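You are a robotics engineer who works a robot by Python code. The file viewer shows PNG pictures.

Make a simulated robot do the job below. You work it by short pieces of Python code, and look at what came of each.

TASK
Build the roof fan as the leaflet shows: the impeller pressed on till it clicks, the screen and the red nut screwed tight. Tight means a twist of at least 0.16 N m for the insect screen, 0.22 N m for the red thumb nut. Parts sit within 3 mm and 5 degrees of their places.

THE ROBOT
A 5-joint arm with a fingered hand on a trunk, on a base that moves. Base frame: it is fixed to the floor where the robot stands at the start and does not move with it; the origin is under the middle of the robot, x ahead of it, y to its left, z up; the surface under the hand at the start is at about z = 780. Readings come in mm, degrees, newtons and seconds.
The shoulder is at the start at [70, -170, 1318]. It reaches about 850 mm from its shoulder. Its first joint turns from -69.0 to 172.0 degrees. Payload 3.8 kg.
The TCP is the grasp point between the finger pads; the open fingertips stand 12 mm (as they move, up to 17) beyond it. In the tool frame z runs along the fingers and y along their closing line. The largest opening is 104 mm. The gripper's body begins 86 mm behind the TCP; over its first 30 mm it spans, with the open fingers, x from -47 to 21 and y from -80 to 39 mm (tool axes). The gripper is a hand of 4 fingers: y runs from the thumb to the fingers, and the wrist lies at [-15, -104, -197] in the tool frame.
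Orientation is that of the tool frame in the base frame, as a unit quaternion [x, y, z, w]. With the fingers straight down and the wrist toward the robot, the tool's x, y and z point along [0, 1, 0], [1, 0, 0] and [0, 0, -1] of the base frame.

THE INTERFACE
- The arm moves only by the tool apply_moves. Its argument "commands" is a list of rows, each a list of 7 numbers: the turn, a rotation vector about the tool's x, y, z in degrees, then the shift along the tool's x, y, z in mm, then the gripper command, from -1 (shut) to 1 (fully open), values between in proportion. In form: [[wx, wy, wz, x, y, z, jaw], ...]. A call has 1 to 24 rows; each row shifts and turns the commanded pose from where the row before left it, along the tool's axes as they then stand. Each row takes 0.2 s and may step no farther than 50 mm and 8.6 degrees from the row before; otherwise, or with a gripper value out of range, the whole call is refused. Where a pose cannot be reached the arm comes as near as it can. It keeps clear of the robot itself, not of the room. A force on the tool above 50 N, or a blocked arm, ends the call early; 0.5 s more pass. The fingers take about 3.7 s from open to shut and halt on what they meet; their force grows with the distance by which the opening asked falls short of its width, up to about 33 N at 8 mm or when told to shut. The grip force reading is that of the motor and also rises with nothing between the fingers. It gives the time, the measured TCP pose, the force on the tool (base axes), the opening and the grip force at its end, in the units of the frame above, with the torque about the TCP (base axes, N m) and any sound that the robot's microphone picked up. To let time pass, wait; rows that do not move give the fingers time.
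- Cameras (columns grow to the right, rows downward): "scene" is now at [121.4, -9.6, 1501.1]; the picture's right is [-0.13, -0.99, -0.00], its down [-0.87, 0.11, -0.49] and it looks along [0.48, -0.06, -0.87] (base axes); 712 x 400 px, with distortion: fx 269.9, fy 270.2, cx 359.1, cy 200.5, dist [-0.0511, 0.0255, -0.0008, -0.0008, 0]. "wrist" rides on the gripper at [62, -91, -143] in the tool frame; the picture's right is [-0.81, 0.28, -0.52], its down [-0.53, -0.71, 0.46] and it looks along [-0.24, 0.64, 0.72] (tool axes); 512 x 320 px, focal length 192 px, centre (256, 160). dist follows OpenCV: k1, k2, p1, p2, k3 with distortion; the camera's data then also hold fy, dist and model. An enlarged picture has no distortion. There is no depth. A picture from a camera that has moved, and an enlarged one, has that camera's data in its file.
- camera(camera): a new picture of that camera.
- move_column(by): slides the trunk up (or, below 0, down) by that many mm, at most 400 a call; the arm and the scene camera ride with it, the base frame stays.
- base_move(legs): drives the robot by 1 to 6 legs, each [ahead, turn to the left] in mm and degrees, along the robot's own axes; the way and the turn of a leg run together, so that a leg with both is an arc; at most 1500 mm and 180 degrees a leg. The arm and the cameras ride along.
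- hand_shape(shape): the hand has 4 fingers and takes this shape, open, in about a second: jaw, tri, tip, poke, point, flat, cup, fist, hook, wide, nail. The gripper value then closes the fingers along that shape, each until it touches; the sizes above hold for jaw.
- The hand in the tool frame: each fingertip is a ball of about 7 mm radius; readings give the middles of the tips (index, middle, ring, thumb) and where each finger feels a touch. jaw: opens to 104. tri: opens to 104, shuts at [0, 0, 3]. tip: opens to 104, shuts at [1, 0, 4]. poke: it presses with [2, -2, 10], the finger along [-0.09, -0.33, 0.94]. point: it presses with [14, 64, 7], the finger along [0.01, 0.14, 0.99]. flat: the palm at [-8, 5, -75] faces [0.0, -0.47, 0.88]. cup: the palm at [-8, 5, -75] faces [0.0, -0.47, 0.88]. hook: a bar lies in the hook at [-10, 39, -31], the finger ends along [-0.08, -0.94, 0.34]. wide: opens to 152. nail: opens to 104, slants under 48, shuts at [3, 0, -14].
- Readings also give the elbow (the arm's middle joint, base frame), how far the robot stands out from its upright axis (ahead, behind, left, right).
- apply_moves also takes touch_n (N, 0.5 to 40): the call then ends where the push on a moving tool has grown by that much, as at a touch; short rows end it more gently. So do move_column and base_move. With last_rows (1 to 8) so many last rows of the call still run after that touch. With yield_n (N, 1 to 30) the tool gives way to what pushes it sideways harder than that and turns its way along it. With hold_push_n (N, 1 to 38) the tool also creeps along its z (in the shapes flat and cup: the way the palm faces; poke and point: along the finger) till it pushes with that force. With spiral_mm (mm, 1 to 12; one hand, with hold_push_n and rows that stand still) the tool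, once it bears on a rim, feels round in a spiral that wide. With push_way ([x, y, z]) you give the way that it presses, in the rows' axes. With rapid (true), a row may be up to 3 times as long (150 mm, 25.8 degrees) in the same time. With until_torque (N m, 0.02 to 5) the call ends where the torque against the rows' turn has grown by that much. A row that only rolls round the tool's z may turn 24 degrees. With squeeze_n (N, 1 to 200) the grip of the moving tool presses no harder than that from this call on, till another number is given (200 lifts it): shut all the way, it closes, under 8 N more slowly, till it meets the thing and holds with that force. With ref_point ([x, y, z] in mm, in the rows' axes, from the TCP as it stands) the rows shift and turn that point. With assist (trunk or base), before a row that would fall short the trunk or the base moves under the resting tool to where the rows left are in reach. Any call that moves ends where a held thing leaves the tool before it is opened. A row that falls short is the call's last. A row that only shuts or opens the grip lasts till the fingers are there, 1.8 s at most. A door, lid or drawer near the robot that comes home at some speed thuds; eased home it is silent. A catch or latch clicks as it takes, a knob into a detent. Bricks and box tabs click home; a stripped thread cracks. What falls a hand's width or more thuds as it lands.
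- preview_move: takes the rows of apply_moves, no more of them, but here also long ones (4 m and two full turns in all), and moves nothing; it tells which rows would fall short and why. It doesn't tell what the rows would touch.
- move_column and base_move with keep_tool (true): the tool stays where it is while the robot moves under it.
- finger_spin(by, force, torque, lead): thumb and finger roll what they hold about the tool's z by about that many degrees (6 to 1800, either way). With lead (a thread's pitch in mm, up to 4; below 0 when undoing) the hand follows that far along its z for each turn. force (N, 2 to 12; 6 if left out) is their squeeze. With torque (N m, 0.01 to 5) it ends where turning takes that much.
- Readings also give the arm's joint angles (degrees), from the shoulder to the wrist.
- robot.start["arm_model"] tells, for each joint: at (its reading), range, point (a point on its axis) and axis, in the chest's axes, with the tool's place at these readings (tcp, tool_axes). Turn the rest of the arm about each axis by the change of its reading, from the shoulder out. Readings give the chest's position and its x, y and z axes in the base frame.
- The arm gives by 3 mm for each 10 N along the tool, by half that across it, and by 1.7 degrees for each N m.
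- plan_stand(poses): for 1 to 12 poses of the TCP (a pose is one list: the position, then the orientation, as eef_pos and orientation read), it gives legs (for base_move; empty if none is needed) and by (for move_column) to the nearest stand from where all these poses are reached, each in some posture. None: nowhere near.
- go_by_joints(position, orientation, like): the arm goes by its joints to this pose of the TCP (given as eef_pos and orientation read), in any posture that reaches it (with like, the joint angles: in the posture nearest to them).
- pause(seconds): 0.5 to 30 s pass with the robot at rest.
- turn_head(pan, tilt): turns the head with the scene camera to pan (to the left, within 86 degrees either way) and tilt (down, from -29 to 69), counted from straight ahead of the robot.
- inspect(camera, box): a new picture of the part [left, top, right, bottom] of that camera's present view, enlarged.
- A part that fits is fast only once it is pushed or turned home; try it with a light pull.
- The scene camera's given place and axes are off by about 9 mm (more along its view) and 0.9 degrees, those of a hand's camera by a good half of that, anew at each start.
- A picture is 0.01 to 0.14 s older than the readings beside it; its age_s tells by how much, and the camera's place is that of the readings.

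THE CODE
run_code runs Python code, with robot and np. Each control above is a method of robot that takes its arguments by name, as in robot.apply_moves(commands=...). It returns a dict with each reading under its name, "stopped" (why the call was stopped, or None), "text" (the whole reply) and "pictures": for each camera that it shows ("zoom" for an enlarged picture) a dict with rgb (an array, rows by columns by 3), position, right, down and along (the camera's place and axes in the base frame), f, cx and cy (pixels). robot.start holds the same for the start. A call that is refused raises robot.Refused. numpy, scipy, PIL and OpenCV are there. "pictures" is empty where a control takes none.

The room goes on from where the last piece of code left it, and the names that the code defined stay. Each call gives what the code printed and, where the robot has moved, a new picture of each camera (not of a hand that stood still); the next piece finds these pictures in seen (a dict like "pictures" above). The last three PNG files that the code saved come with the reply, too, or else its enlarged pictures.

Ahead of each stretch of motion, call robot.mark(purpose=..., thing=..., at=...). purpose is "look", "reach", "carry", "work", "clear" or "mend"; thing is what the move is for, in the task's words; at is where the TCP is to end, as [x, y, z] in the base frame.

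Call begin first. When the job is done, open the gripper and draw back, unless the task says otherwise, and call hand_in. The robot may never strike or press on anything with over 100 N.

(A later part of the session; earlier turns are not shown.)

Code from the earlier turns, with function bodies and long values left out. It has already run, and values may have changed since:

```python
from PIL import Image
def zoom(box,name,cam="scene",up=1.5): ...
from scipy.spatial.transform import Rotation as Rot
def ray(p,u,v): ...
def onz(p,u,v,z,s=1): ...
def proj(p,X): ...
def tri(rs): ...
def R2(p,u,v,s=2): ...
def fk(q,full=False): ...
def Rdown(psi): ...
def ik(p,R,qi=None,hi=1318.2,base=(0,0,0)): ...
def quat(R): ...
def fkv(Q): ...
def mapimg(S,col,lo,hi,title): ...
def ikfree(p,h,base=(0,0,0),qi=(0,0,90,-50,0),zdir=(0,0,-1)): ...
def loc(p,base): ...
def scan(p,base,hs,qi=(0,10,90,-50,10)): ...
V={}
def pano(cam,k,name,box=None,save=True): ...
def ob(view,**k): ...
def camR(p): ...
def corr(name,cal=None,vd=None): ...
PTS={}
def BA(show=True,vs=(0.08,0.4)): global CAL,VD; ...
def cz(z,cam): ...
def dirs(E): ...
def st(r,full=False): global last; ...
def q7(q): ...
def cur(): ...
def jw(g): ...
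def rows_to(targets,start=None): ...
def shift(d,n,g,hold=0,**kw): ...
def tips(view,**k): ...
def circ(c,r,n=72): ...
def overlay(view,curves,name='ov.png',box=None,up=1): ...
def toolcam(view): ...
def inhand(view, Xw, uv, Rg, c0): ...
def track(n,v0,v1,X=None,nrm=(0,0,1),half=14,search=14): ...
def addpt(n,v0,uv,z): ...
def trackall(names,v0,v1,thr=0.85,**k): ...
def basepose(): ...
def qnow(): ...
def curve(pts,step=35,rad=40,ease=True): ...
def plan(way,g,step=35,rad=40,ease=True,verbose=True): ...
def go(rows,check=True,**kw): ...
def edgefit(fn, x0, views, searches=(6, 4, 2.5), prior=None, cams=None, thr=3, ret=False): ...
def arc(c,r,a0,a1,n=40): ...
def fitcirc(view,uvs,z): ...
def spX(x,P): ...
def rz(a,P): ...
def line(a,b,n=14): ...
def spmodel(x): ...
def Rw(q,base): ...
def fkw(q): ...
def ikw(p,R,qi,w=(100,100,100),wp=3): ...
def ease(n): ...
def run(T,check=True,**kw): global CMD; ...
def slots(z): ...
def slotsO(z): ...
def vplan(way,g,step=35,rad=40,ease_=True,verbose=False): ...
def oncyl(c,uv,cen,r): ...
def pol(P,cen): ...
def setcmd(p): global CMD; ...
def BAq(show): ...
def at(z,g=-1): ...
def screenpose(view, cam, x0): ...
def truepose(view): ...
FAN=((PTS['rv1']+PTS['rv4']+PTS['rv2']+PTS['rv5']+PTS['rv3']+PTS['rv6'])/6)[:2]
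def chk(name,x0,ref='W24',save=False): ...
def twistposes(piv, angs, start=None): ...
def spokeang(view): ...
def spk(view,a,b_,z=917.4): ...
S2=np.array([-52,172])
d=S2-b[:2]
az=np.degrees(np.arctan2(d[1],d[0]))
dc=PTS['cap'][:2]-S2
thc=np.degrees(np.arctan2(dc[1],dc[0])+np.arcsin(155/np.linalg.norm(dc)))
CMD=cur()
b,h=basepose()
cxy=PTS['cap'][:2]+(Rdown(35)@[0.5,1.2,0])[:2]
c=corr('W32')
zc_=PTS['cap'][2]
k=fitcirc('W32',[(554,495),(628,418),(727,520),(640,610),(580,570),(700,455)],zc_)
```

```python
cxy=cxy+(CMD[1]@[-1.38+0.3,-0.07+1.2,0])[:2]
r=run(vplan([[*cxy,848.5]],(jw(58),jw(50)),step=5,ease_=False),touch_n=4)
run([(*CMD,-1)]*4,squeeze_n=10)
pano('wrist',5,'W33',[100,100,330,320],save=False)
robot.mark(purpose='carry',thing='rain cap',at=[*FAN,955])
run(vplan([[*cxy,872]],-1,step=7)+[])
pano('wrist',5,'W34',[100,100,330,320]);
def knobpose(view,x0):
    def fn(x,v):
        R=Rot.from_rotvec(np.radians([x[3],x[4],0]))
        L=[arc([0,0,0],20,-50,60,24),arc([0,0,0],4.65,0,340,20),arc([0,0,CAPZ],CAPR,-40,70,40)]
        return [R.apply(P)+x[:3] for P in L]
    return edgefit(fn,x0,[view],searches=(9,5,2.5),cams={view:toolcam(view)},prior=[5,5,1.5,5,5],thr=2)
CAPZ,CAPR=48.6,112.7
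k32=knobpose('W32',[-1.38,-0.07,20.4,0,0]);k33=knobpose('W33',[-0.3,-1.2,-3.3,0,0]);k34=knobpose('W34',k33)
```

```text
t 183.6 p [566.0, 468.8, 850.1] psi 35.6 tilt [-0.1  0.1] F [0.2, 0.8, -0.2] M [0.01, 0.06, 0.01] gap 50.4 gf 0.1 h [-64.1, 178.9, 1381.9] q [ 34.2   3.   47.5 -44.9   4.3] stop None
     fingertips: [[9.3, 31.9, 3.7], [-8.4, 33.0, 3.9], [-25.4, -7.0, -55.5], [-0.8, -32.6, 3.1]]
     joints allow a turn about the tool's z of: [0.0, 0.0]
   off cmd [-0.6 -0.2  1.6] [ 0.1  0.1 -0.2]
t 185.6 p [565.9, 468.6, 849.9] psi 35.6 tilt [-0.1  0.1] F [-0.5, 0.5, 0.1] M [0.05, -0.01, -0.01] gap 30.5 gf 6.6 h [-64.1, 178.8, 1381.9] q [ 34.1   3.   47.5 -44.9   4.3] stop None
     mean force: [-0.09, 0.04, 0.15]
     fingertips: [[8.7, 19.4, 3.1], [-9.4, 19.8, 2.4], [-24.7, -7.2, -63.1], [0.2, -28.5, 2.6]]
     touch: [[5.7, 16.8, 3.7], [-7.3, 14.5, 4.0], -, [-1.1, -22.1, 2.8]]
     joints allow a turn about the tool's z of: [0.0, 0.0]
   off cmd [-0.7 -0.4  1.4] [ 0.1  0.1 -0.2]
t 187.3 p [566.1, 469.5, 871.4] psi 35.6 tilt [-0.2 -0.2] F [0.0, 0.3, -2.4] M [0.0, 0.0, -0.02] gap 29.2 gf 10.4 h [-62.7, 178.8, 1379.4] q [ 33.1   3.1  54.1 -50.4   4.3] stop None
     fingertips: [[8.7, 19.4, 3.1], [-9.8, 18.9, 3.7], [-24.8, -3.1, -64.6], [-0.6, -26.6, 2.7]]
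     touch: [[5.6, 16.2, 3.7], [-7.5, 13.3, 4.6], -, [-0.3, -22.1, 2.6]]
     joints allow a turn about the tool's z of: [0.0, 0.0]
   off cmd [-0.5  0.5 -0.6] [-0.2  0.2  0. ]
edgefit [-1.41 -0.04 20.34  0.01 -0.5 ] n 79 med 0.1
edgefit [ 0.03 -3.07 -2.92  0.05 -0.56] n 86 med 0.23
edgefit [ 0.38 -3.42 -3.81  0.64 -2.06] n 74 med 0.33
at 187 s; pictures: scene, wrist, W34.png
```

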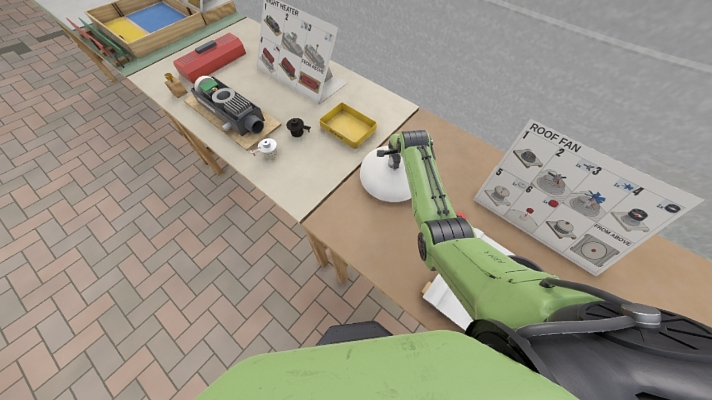

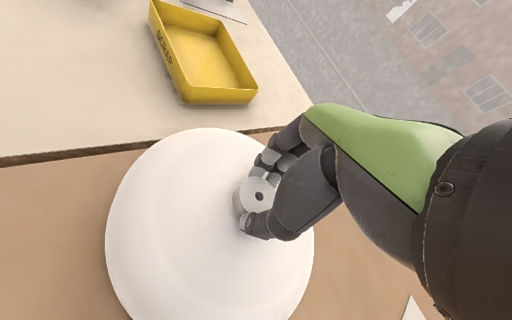

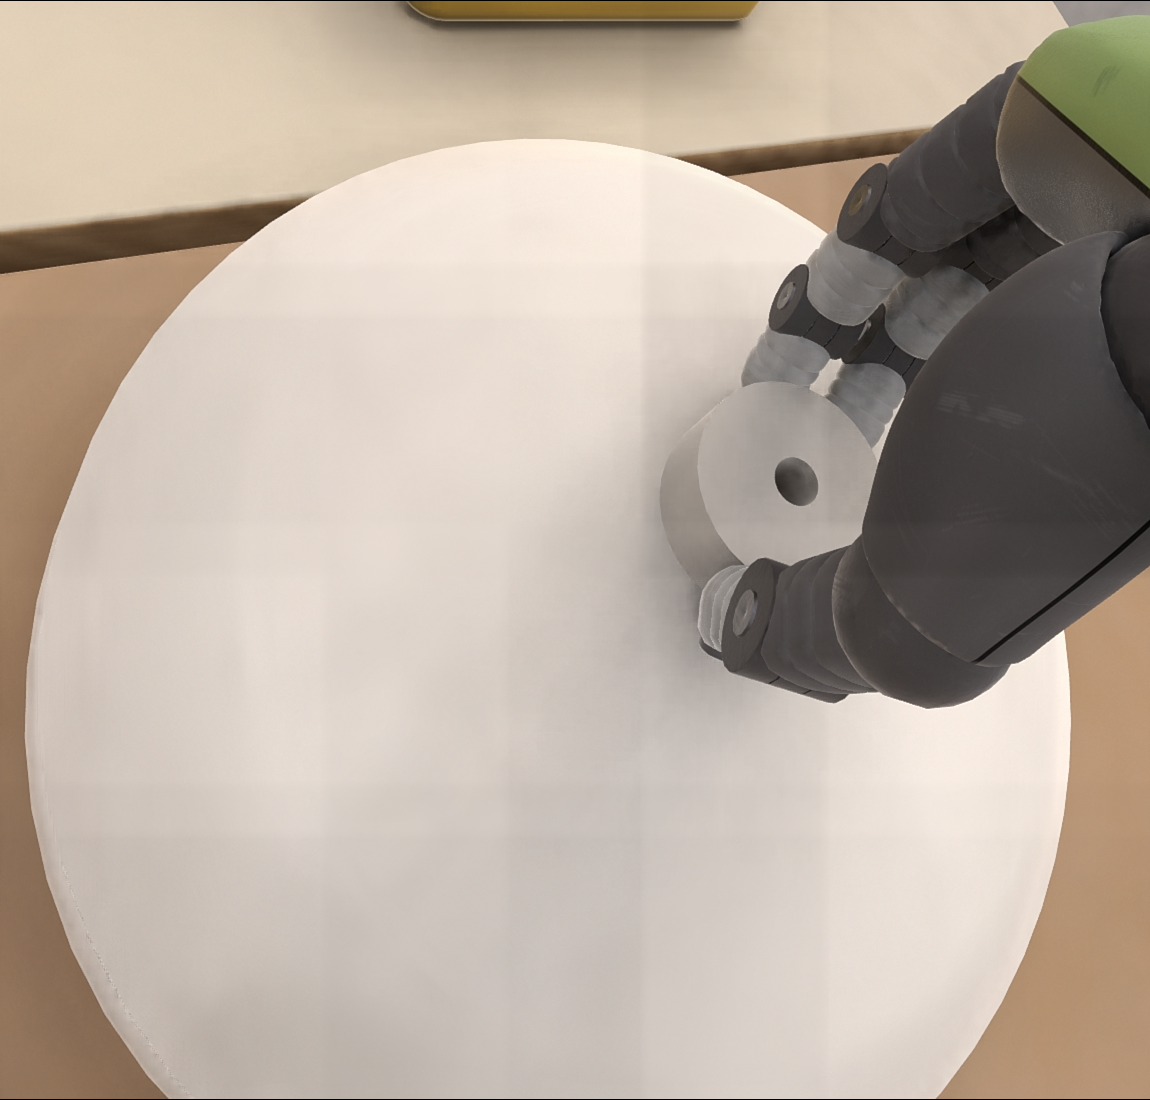

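```python
b,h=basepose();STUD=np.array([367.6,1.0]);tg=STUD-(Rdown(-3)@[0,-3.4,0])[:2]
df=tg-b[:2];thf=np.degrees(np.arctan2(df[1],df[0])+np.arcsin(160/np.linalg.norm(df)));dth=thf-b[2];mid=rz(-dth,np.r_[df,0])[:2]+b[:2];print(thf,mid)
run(vplan([[*(0.75*cxy+0.25*mid),960],[*mid,1056]],-1,step=24,rad=80))
pano('wrist',5,'W35',[100,100,330,320],save=False);k35=knobpose('W35',k34)
```

```text
-2.3558683816151516 [375.39 345.66]
t 190.5 p [375.2, 345.3, 1055.5] psi 38.9 tilt [-0.2 -0.1] F [0.1, 0.0, -1.7] M [0.05, -0.01, 0.01] gap 29.2 gf 9.8 h [-63.0, 178.6, 1379.4] q [   6.6    1.2  135.6 -105.3    2. ] stop None
     fingertips: [[8.8, 18.0, 4.3], [-9.8, 18.9, 3.7], [-24.8, -3.1, -64.6], [-1.1, -27.3, 2.2]]
     touch: [[5.6, 15.8, 4.2], [-7.9, 14.7, 3.6], -, [-1.7, -22.2, 3.4]]
     joints allow a turn about the tool's z of: [0.0, 0.0]
   off cmd [-0.2 -0.4 -0.5] [-0.1  0.2 -0.3]
edgefit [-0.36 -2.89 -2.61  0.66 -2.26] n 84 med 0.27
at 191 s; pictures: scene, wrist, 700_zoom.png, 701_zoom.png, 702_zoom.png
```

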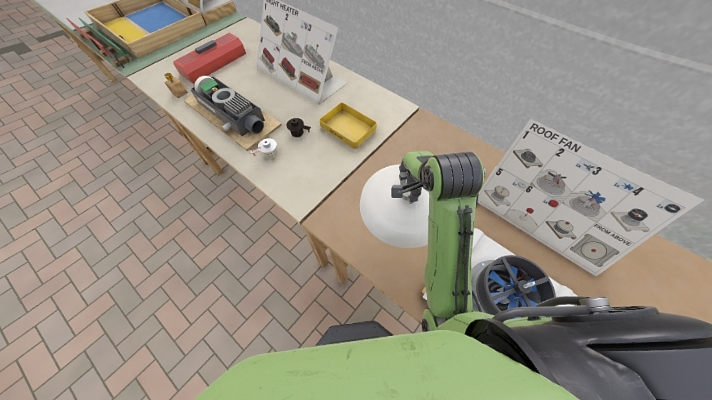

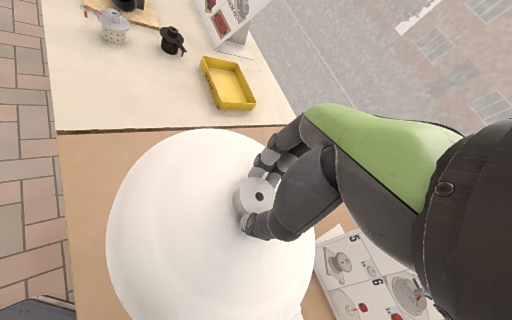

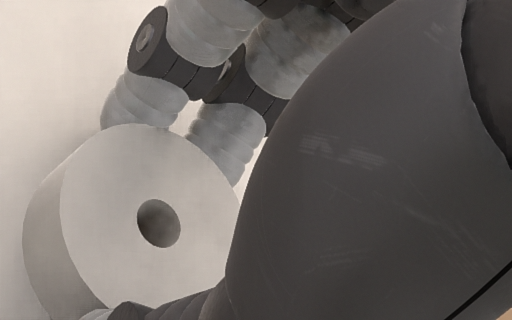

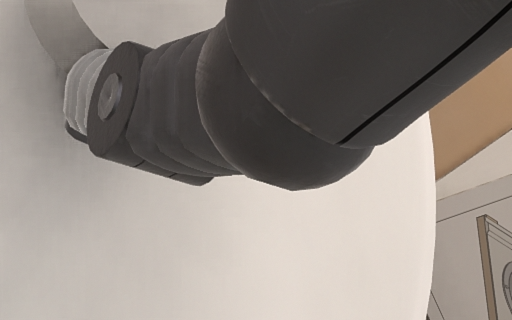

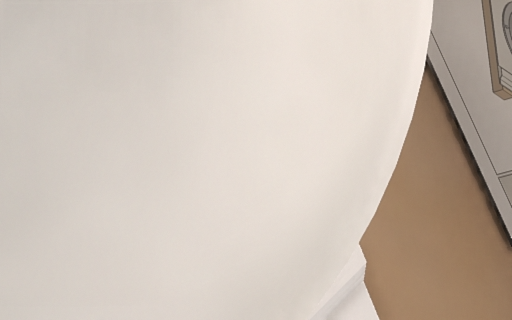

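```python
for v,k in(('W33',k33),('W34',k34),('W35',k35)): print(proj(toolcam(v),k[:3]))
dpx=np.linalg.norm(proj(toolcam('W35'),k35[:3])-proj(toolcam('W34'),k34[:3]));assert dpx<3
st(robot.base_move(legs=[[0,float(dth)]]));CMD=cur();b,h=basepose()
pano('wrist',5,'W36',[100,100,330,320],save=False);k36=knobpose('W36',k35);print(proj(toolcam('W36'),k36[:3]))
pano('wrist',3,'W36f',[0,0,400,320]);pano('scene',5,'S36',[310,70,530,300]);
```

```text
[[796.76 482.23]]
[[797.24 481.34]]
[[797.8  482.95]]
t 193.0 p [369.5, 0.2, 1054.6] psi -4.1 tilt [-0.2  0.2] F [0.0, 0.0, -1.5] M [0.01, -0.02, -0.01] gap 29.2 gf 9.8 h [-62.9, 178.8, 1379.4] q [   6.8    1.1  135.5 -105.6    2. ] stop None
     fingertips: [[8.8, 18.0, 4.3], [-9.8, 18.9, 3.7], [-24.8, -3.1, -64.6], [-0.3, -27.0, 2.6]]
     touch: [[7.0, 14.6, 4.3], [-8.5, 13.8, 4.5], -, [-1.1, -21.7, 2.9]]
edgefit [-0.12 -2.96 -2.87  0.71 -2.08] n 86 med 0.25
[[797.23 482.35]]
at 193 s; pictures: scene, wrist, W36f.png, S36.png
```

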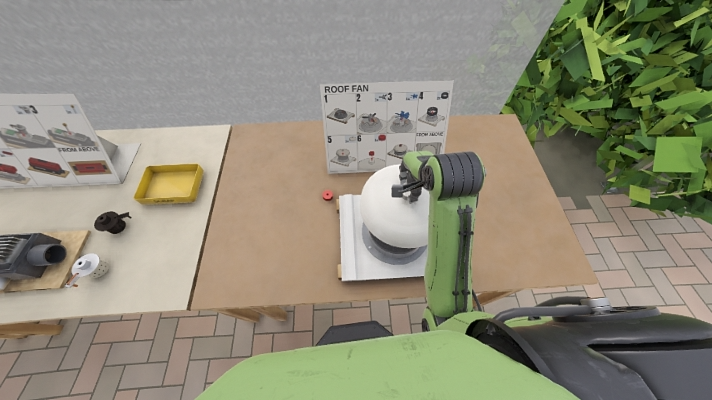

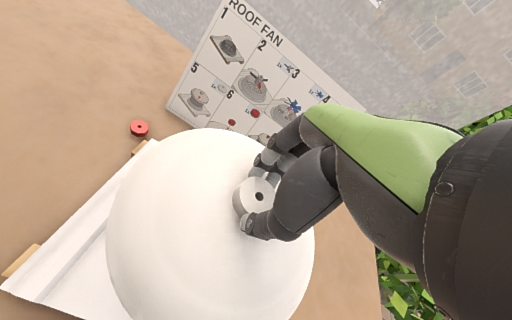

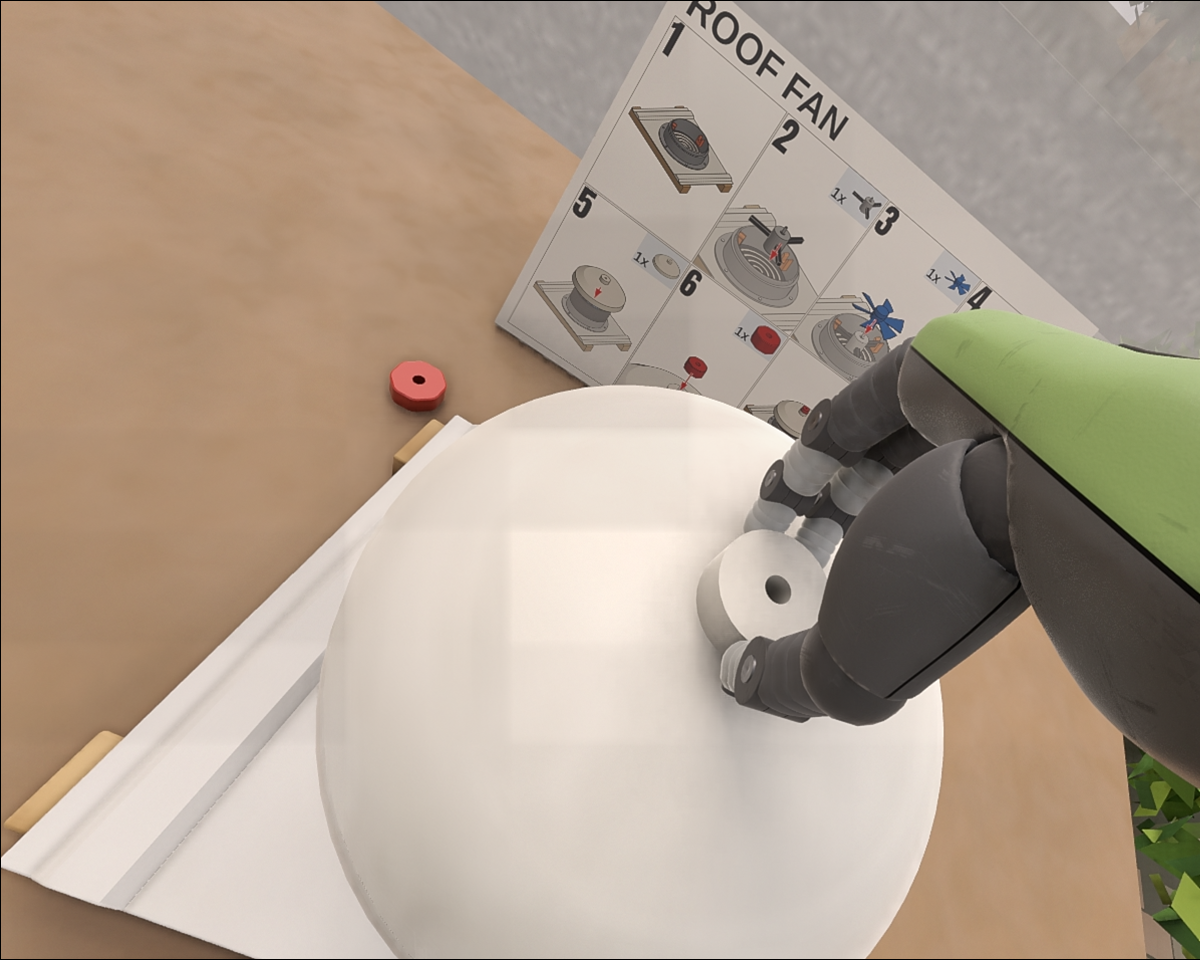

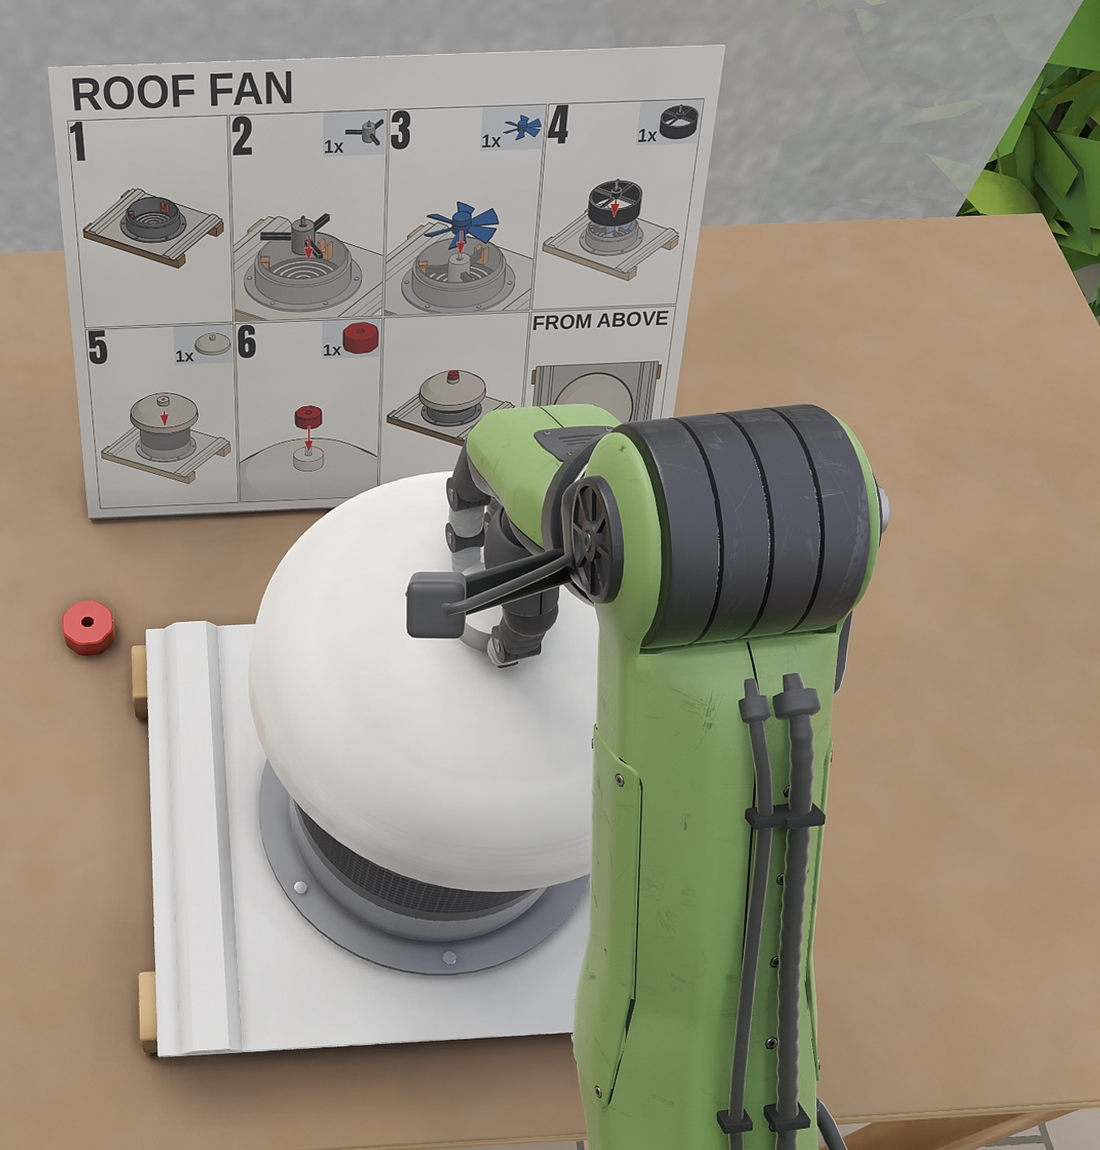

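```python
ob('W36f',shBL=(457,415),nut=(419,380),leafBL=(496,322));trackall(['rv2','rv3','shFL','shBL','nut','leafBL'],'S0','S36');BAq(['stud2'])
def holepos(view,k):
    p,R=truepose(view);return p+R@(k[:3]+Rot.from_rotvec(np.radians([k[3],k[4]+0.5,0])).apply([0,0,19]))
hp=holepos('W36f',k36);STUD=np.array([367.9,1.0]);print(hp)
cxy=CMD[0][:2]+STUD-hp[:2]
run(vplan([[*cxy,1030],[*cxy,997]],-1,step=14))
pano('wrist',4,'W37f',[20,40,230,320]);pano('wrist',5,'W37',[100,100,330,320],save=False);k37=knobpose('W37',k36)
trackall(['shBL','nut','leafBL'],'W36f','W37f');BAq(['stud2']);print(holepos('W37f',k37))
```

```text
S0 -> S36 5 ['rv2', 'shFL', 'shBL', 'nut', 'leafBL']
scene [  1.     0.19  -0.5   -6.89  -7.73 -14.91   0.  ] sd [0.08 0.06 0.06 0.9  1.14 1.73 0.21]
wrist [-0.03  0.27  0.41 -1.17  0.73 -2.42  0.1 ] sd [0.07 0.06 0.06 0.58 0.44 0.8  0.19]
S36 5 med 0.18 [ 0.02 -0.   -0.02  0.07 -0.06 -0.01] []
W36f 3 med 0.55 [-0.02 -0.01 -0.01 -0.04  0.09  0.05] []
  stud2 [368.    1.2 972.5] [1.3 0.4 2. ]
[ 366.24    0.08 1040.72]
t 194.9 p [371.8, -0.1, 998.8] psi -3.6 tilt [ 0.2 -0.2] F [-0.3, -0.8, -2.4] M [0.01, -0.04, 0.01] gap 29.7 gf 10.1 h [-63.1, 178.4, 1379.4] q [ -0.5   1.1 129.2 -91.5   1.6] stop None
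     fingertips: [[8.8, 18.0, 4.3], [-9.8, 18.9, 3.7], [-24.8, -3.1, -64.6], [0.1, -27.3, 3.1]]
     touch: [[6.2, 15.4, 3.8], [-8.0, 14.8, 3.6], -, [-0.5, -22.2, 2.6]]
     joints allow a turn about the tool's z of: [0.0, 0.0]
   off cmd [ 0.6 -1.2  1.8] [-0.2 -0.2  0. ]
edgefit [ 0.05 -3.05 -2.81  0.36 -1.45] n 86 med 0.24
W36f -> W37f 3 ['shBL', 'nut', 'leafBL']
scene [  1.     0.19  -0.51  -6.84  -7.72 -14.91   0.  ] sd [0.08 0.06 0.06 0.9  1.14 1.73 0.21]
wrist [-0.02  0.26  0.41 -1.17  0.73 -2.42  0.07] sd [0.07 0.06 0.05 0.58 0.44 0.8  0.19]
S36 5 med 0.18 [ 0.02  0.   -0.02  0.07 -0.06 -0.  ] []
W37f 3 med 0.63 [ 0.03 -0.09 -0.01 -0.48 -0.23 -0.16] []
  stud2 [368.    1.1 972.6] [1.3 0.4 2. ]
[367.56   0.76 983.03]
at 195 s; pictures: scene, wrist, W37f.png
```

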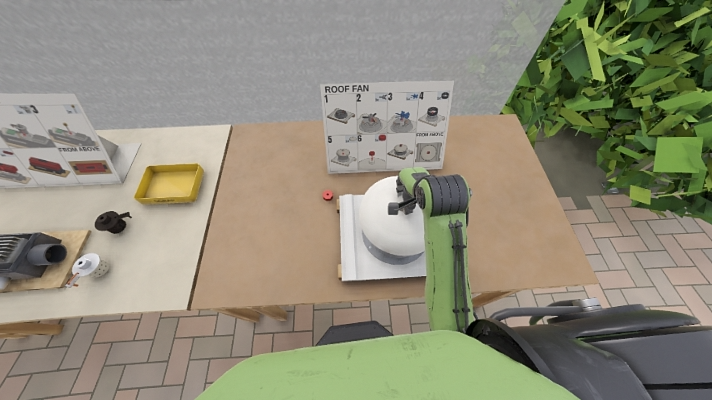

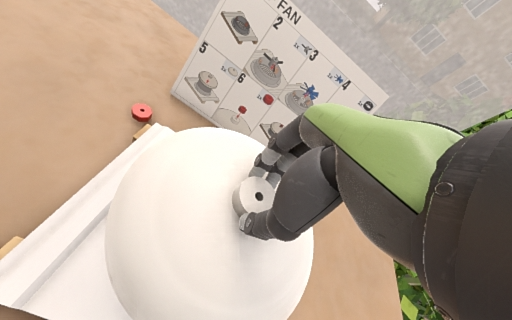

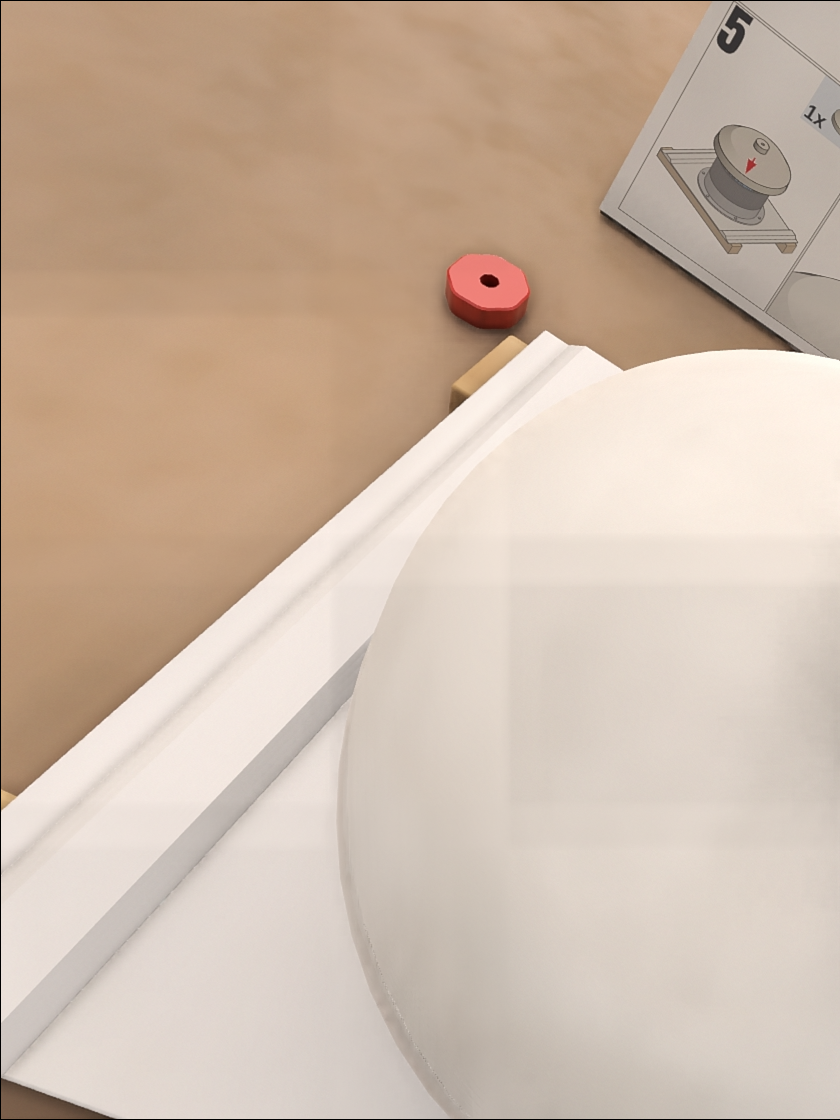

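```python
cxy=cxy+[0.2,0.2]
r=run(vplan([[*cxy,993],[*cxy,947]],-1,step=2.3,rad=1,ease_=False),touch_n=4)
pano('wrist',5,'W38',[100,100,330,320]);k38=knobpose('W38',k37)
```

```text
t 199.6 p [371.5, 2.1, 954.6] psi -3.4 tilt [0.2 0.2] F [-0.3, 0.0, 1.0] M [-0.01, -0.01, 0.01] gap 30.4 gf 10.1 h [-64.1, 179.2, 1380.7] q [ -4.3   0.8 123.2 -81.8   1.5] stop stopped in row 21: the force on the tool changed by as much as was asked; the commanded pose now lies on the row's line, as far along as the tool got
     fingertips: [[8.8, 18.0, 4.3], [-8.0, 18.7, 4.4], [-24.8, -3.1, -64.6], [-0.6, -27.2, 2.0]]
     touch: [[5.6, 15.6, 3.6], [-6.4, 13.9, 4.5], -, [-1.1, -21.5, 3.0]]
     joints allow a turn about the tool's z of: [0.0, 0.0]
     stopped in row 21: the force on the tool changed by as much as was asked; the commanded pose now lies on the row's line, as far along as the tool got
   off cmd [0. 0. 0.] [0. 0. 0.]
edgefit [-0.47 -3.3  -3.46  0.31 -0.65] n 84 med 0.3
at 200 s; pictures: scene, wrist, W38.png
```

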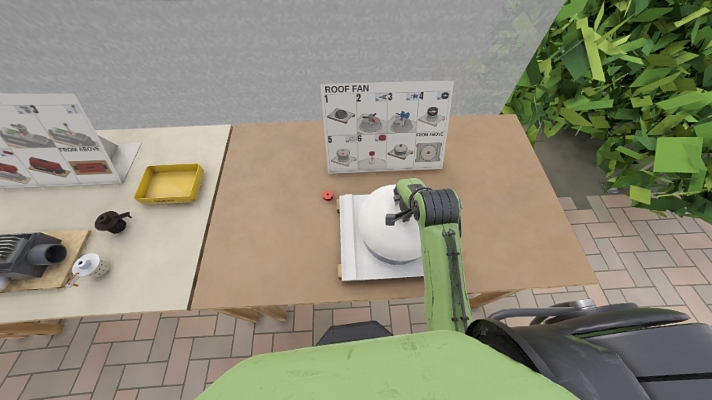

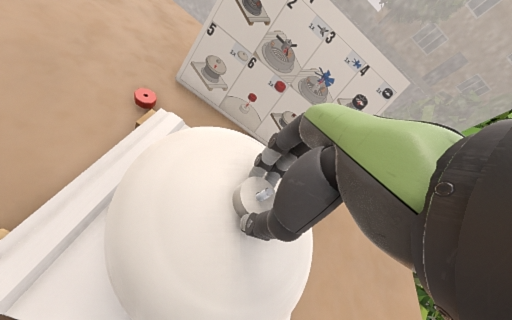

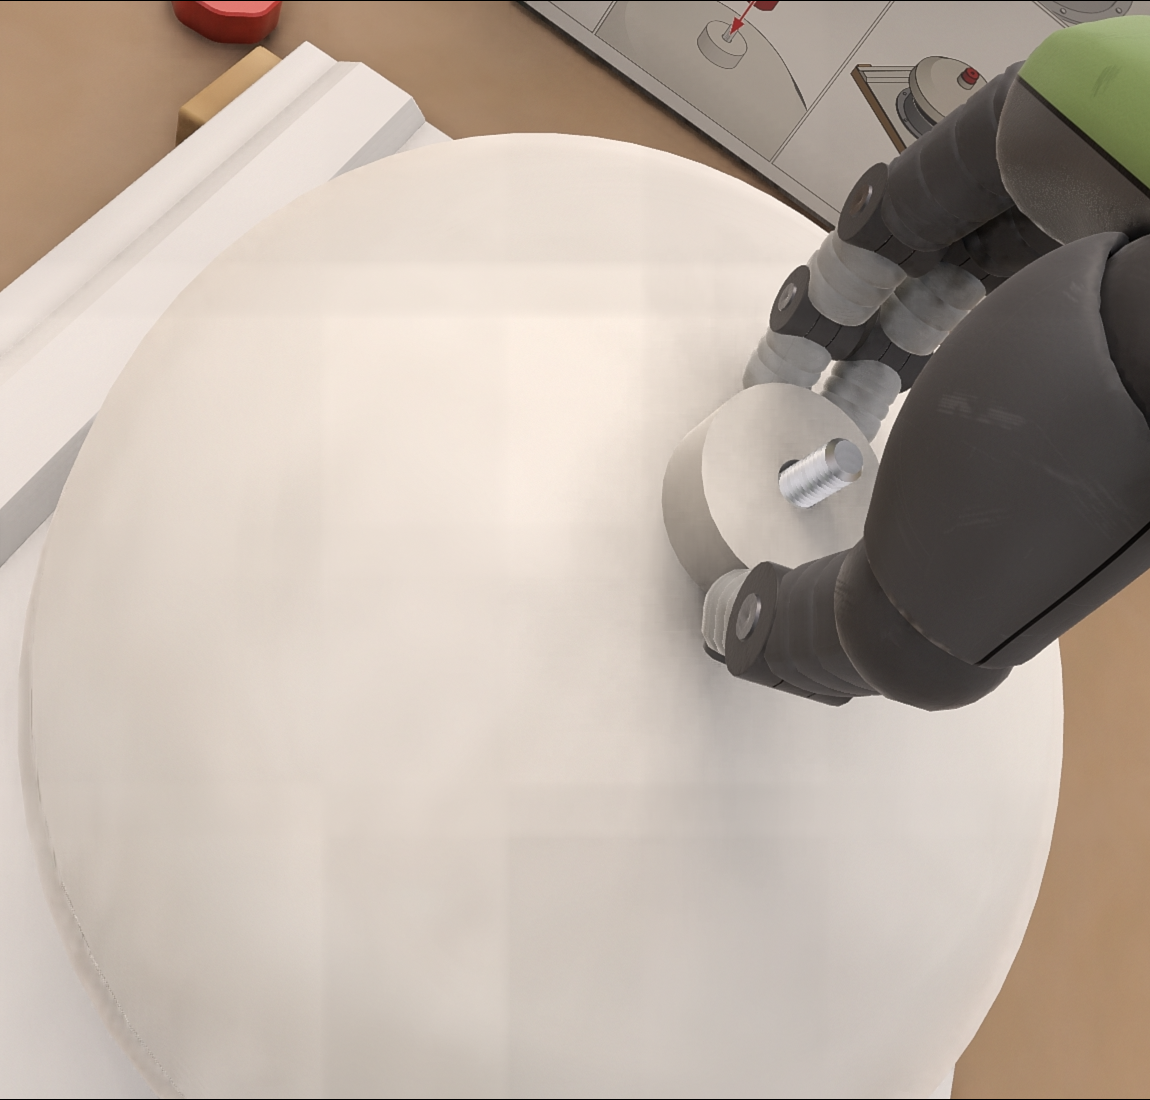

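```python
setcmd([*cxy,953.8])
robot.mark(purpose='clear',thing='rain cap',at=[*cxy,1000])
run([(*CMD,jw(56))]+vplan([[*cxy,1000]],(jw(56),jw(70)),step=18))
robot.mark(purpose='reach',thing='red thumb nut',at=[547,194,793])
st(robot.hand_shape(shape='tip'))
pano('wrist',5,'W39',[100,80,330,320]);k39=knobpose('W39',[-0.4,-3.3,43,0,0]);print(onz(toolcam('W38'),847,459,-18.5))
c=corr('W31');print('batten',[onz(c,*uv,814) for uv in[(498,969),(562,917)]],[onz(corr('W6l'),*uv,814) for uv in[(135,219),(150,378)]])
print('nut corners',[pol(onz(corr('W11'),*uv,796.4),PTS['nut']) for uv in[(683,222),(694,203),(719,202),(745,219),(757,243),(747,261),(721,265),(696,248)]])
b,h=basepose()
for th in(b[2],8,16): print(th,scan([547,194,793],(b[0],b[1],th),[h]))
```

```text
t 202.1 p [370.8, -0.0, 1000.1] psi -3.6 tilt [ 0.1 -0.1] F [-0.3, 0.6, -0.1] M [-0.02, -0.01, 0.0] gap 70.2 gf 0.1 h [-64.0, 179.2, 1380.7] q [ -0.3   1.1 129.4 -91.9   1.7] stop None
     fingertips: [[8.5, 41.1, 4.2], [-9.7, 41.9, 4.2], [-24.6, -7.6, -56.4], [0.4, -41.9, 2.9]]
     joints allow a turn about the tool's z of: [0.0, 0.0]
   off cmd [-0.6 -1.3  0.1] [-0.1 -0.1  0.1]
t 203.0 p [370.9, 0.1, 1000.3] psi -3.6 tilt [ 0.2 -0. ] F [0.5, 0.2, -1.1] M [-0.01, 0.02, -0.02] gap 95.5 gf 0.0 h [-64.0, 179.1, 1380.7] q [ -0.3   1.1 129.4 -92.    1.7] stop None
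     fingertips: [[0.2, 55.7, 3.7], [-9.1, -2.5, -45.1], [-24.6, -7.6, -56.4], [0.1, -59.4, 1.1]]
edgefit [ 1.29 -3.68 42.05  0.41 -0.51] n 81 med 0.25
[ -0.64  -3.94 -18.5 ]
batten [array([474.7 , 172.75, 814.  ]), array([511.62, 168.06, 814.  ])] [array([513.14, 165.14, 814.  ]), array([476.03, 169.28, 814.  ])]
nut corners [array([ 19.9, 162.2, 796.4]), array([ 17.2, 113.5, 796.4]), array([ 17.5,  63.9, 796.4]), array([ 17.9,  18.1, 796.4]), array([ 17.5, 333.1, 796.4]), array([ 17.2, 282. , 796.4]), array([ 21.3, 235.4, 796.4]), array([ 21.5, 201. , 796.4])]
-2.2867170284769083 ['1380:[34, -15, 32, -32, -20] psi22']
8 ['1380:[25, -7, 50, -39, -10] psi19']
16 ['1380:[20, 0, 59, -42, 0] psi16']
at 203 s; pictures: scene, wrist, W39.png
```

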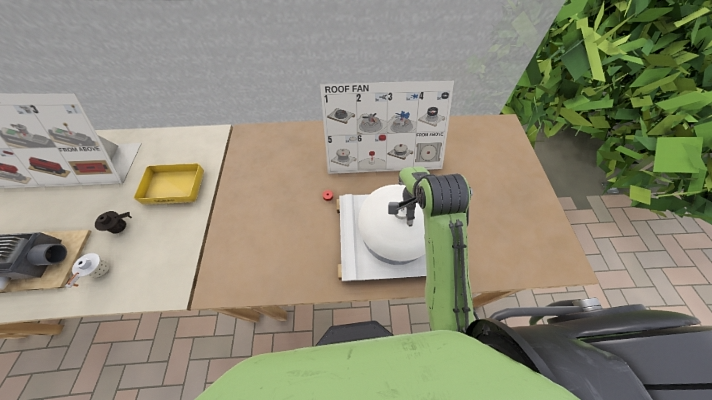

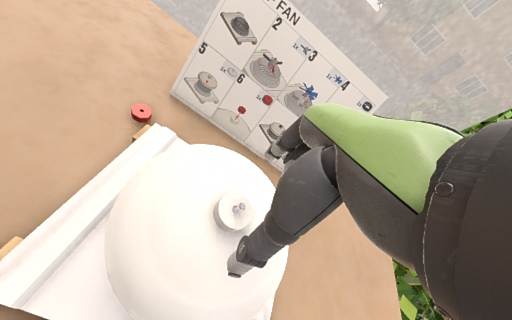

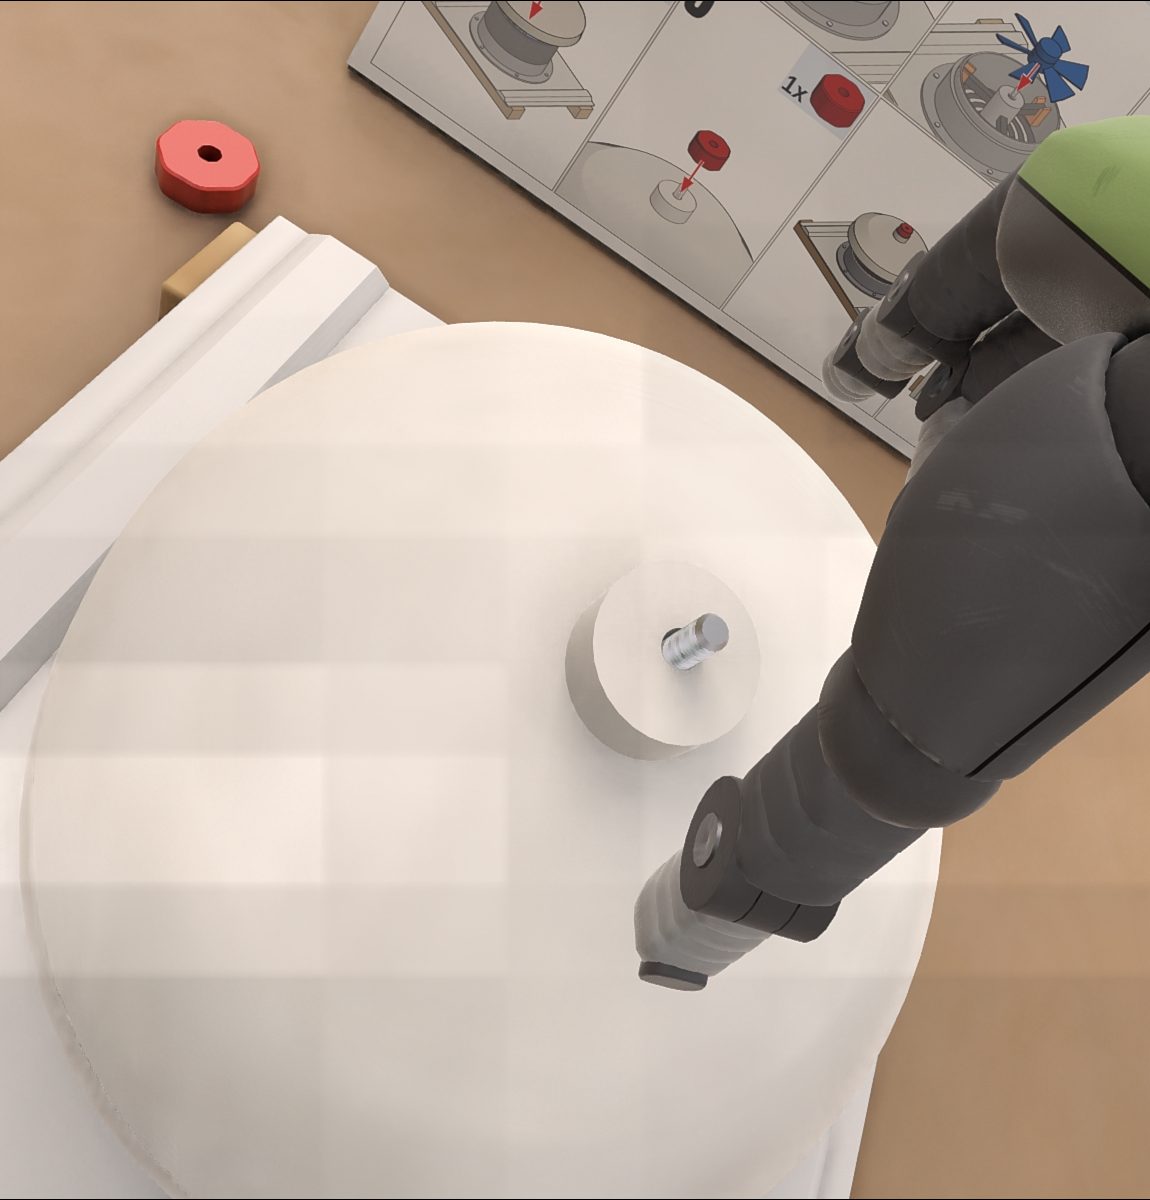

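```python
a=Image.fromarray(V['S36']['rgb'][560:700,450:590]).resize((700,700),Image.BICUBIC);b_=Image.fromarray(V['W36']['rgb'][480:760,660:940]).resize((700,700),Image.BICUBIC)
Image.fromarray(np.hstack([np.array(a),np.array(b_)])).save('th.png')
p,R=truepose('W36f');cs=corr('S36');cs=dict(cs,position=R.T@(cs['position']-p),right=R.T@cs['right'],down=R.T@cs['down'],along=R.T@cs['along'])
print(tri([ray(toolcam('W36'),747,610),ray(cs,495,651)]))
```

```text
(array([  7.08, -35.04, -12.29]), [1.57, 1.57])
at 203 s; pictures: th.png
```

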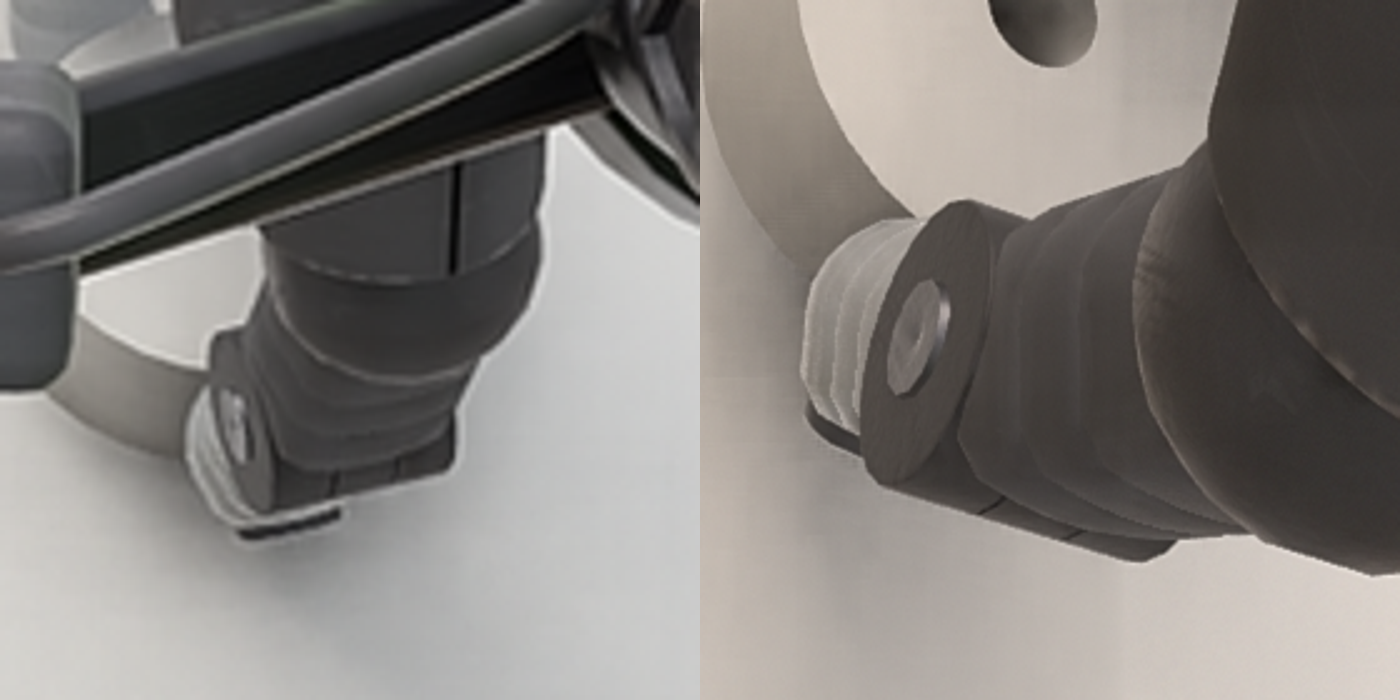

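```python
ob('W39',nut=(209,153),shBL=(280,215),leafBL=(347,64),stud2=(714,632));ob('W38',shBL=(307,41),stud2=(847,459));BAq(['nut','stud2'])
st(robot.base_move(legs=[[0,float(25-b[2])]]));CMD=cur();b,h=basepose()
nxy=PTS['nut'][:2]+(Rdown(13.5)@[1.0,1.5,0])[:2]
run(vplan([[*(nxy-[12,3]),900],[*nxy,836]],(jw(96),jw(46)),step=22,rad=50))
pano('wrist',5,'W40',[150,110,340,300]);pano('scene',6,'S40',[395,160,500,260]);
```

```text
scene [  1.     0.19  -0.51  -6.97  -7.64 -14.95   0.  ] sd [0.08 0.06 0.06 0.89 1.13 1.72 0.21]
wrist [-0.01  0.27  0.4  -1.32  0.7  -2.34  0.07] sd [0.07 0.06 0.05 0.56 0.43 0.79 0.19]
W38 2 med 0.22 [ 0.02 -0.03 -0.02 -0.01 -0.34 -0.13] []
W39 4 med 0.75 [ 0.04  0.08  0.01  0.69 -0.44  0.24] []
  nut [547.  194.2 796.4] [0.7 0.5 1. ]
  stud2 [368.1   1.3 971.9] [0.6 0.4 1.1]
t 205.1 p [404.8, 213.7, 999.6] psi 23.0 tilt [0.2 0. ] F [0.3, -0.7, -0.8] M [0.0, -0.02, -0.03] gap 100.6 gf 0.1 h [-64.0, 178.7, 1380.7] q [ -0.3   1.1 129.4 -91.9   1.6] stop None
     fingertips: [[0.2, 55.7, 3.7], [-9.0, -4.0, -48.0], [-24.6, -7.6, -56.4], [0.8, -60.2, 2.0]]
t 208.1 p [548.0, 193.7, 836.9] psi 11.9 tilt [-0.1  0.1] F [0.2, -0.9, -0.1] M [0.03, 0.0, -0.01] gap 41.1 gf 0.1 h [-63.8, 179.1, 1380.7] q [ 13.1   8.   77.4 -54.4  13.1] stop None
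     fingertips: [[0.1, 26.5, 3.6], [-8.5, -4.0, -49.4], [-24.6, -7.6, -56.4], [0.3, -28.0, 2.4]]
     joints allow a turn about the tool's z of: [0.0, 0.0]
   off cmd [-0.2 -1.8  0.9] [ 0.1  0.1 -0.1]
at 208 s; pictures: scene, wrist, W40.png, S40.png
```

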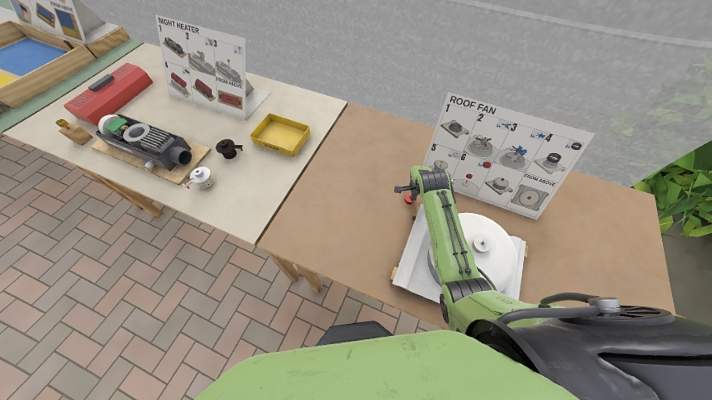

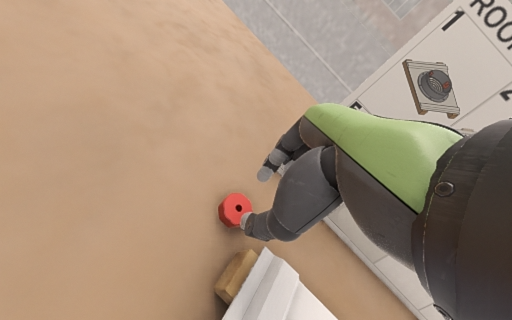

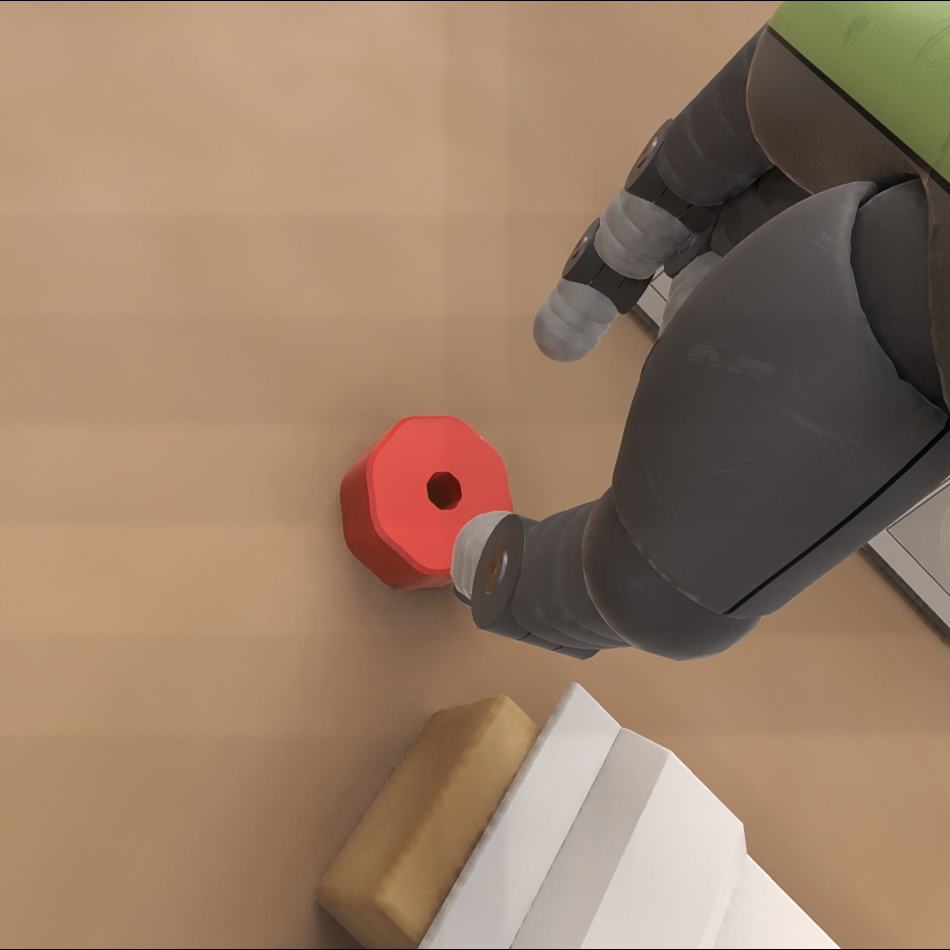

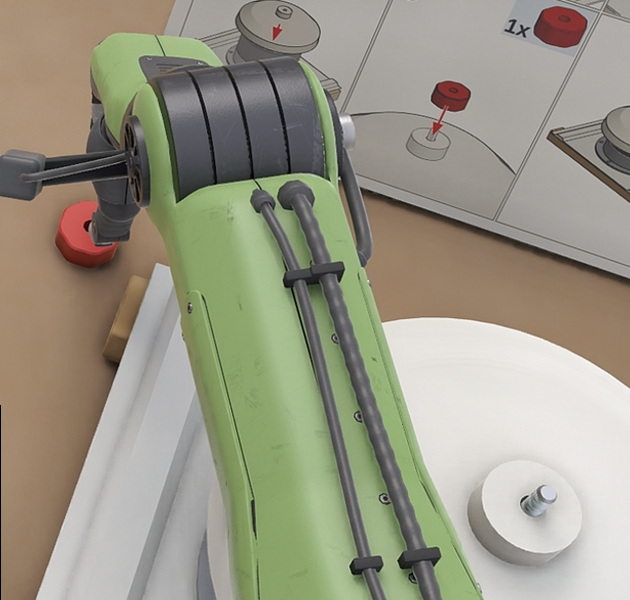

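```python
ob('W40',nut=(444.5,490.5),shBL=(575,682));BAq(['nut'])
p,R=truepose('W40');tc=toolcam('W40');zn=p[2]-PTS['nut'][2];cn=onz(tc,444.5,490.5,zn);print(p,cn)
for uv in[(367,464),(405,418),(452,417),(500,459),(512,508),(432,574),(374,520)]:
    d=onz(tc,*uv,zn)-cn;print(uv,np.linalg.norm(d).round(1),np.degrees(np.arctan2(d[0],d[1])).round(1))
print('hole',[np.linalg.norm(onz(tc,*uv,zn)-cn).round(1) for uv in[(427,488),(443,471),(462,493),(445,510)]])
print('batten',[onz(tc,*uv,p[2]-812) for uv in[(502,696),(378,906)]])
```

```text
scene [  1.     0.19  -0.52  -6.95  -7.64 -14.96   0.  ] sd [0.08 0.06 0.06 0.88 1.13 1.72 0.21]
wrist [-0.01  0.27  0.39 -1.32  0.7  -2.31  0.06] sd [0.07 0.06 0.05 0.56 0.43 0.78 0.19]
W39 4 med 0.75 [ 0.04  0.08  0.01  0.68 -0.44  0.23] []
W40 2 med 0.22 [ 0.01  0.01 -0.01  0.25 -0.07  0.09] []
  nut [547.  194.2 796.3] [0.6 0.5 1. ]
[547.73 194.83 837.52] [-0.48 -0.8  41.2 ]
(367, 464) 18.5 100.3
(405, 418) 18.0 54.1
(452, 417) 17.3 14.9
(500, 459) 16.8 -36.4
(512, 508) 17.0 -75.5
(432, 574) 18.1 -167.9
(374, 520) 18.1 137.7
hole [np.float64(4.2), np.float64(4.3), np.float64(4.3), np.float64(4.2)]
batten [array([-19.57, -39.01,  25.52]), array([ -8.7 , -76.02,  25.52])]
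at 208 s; pictures: none, as the robot has not moved
```

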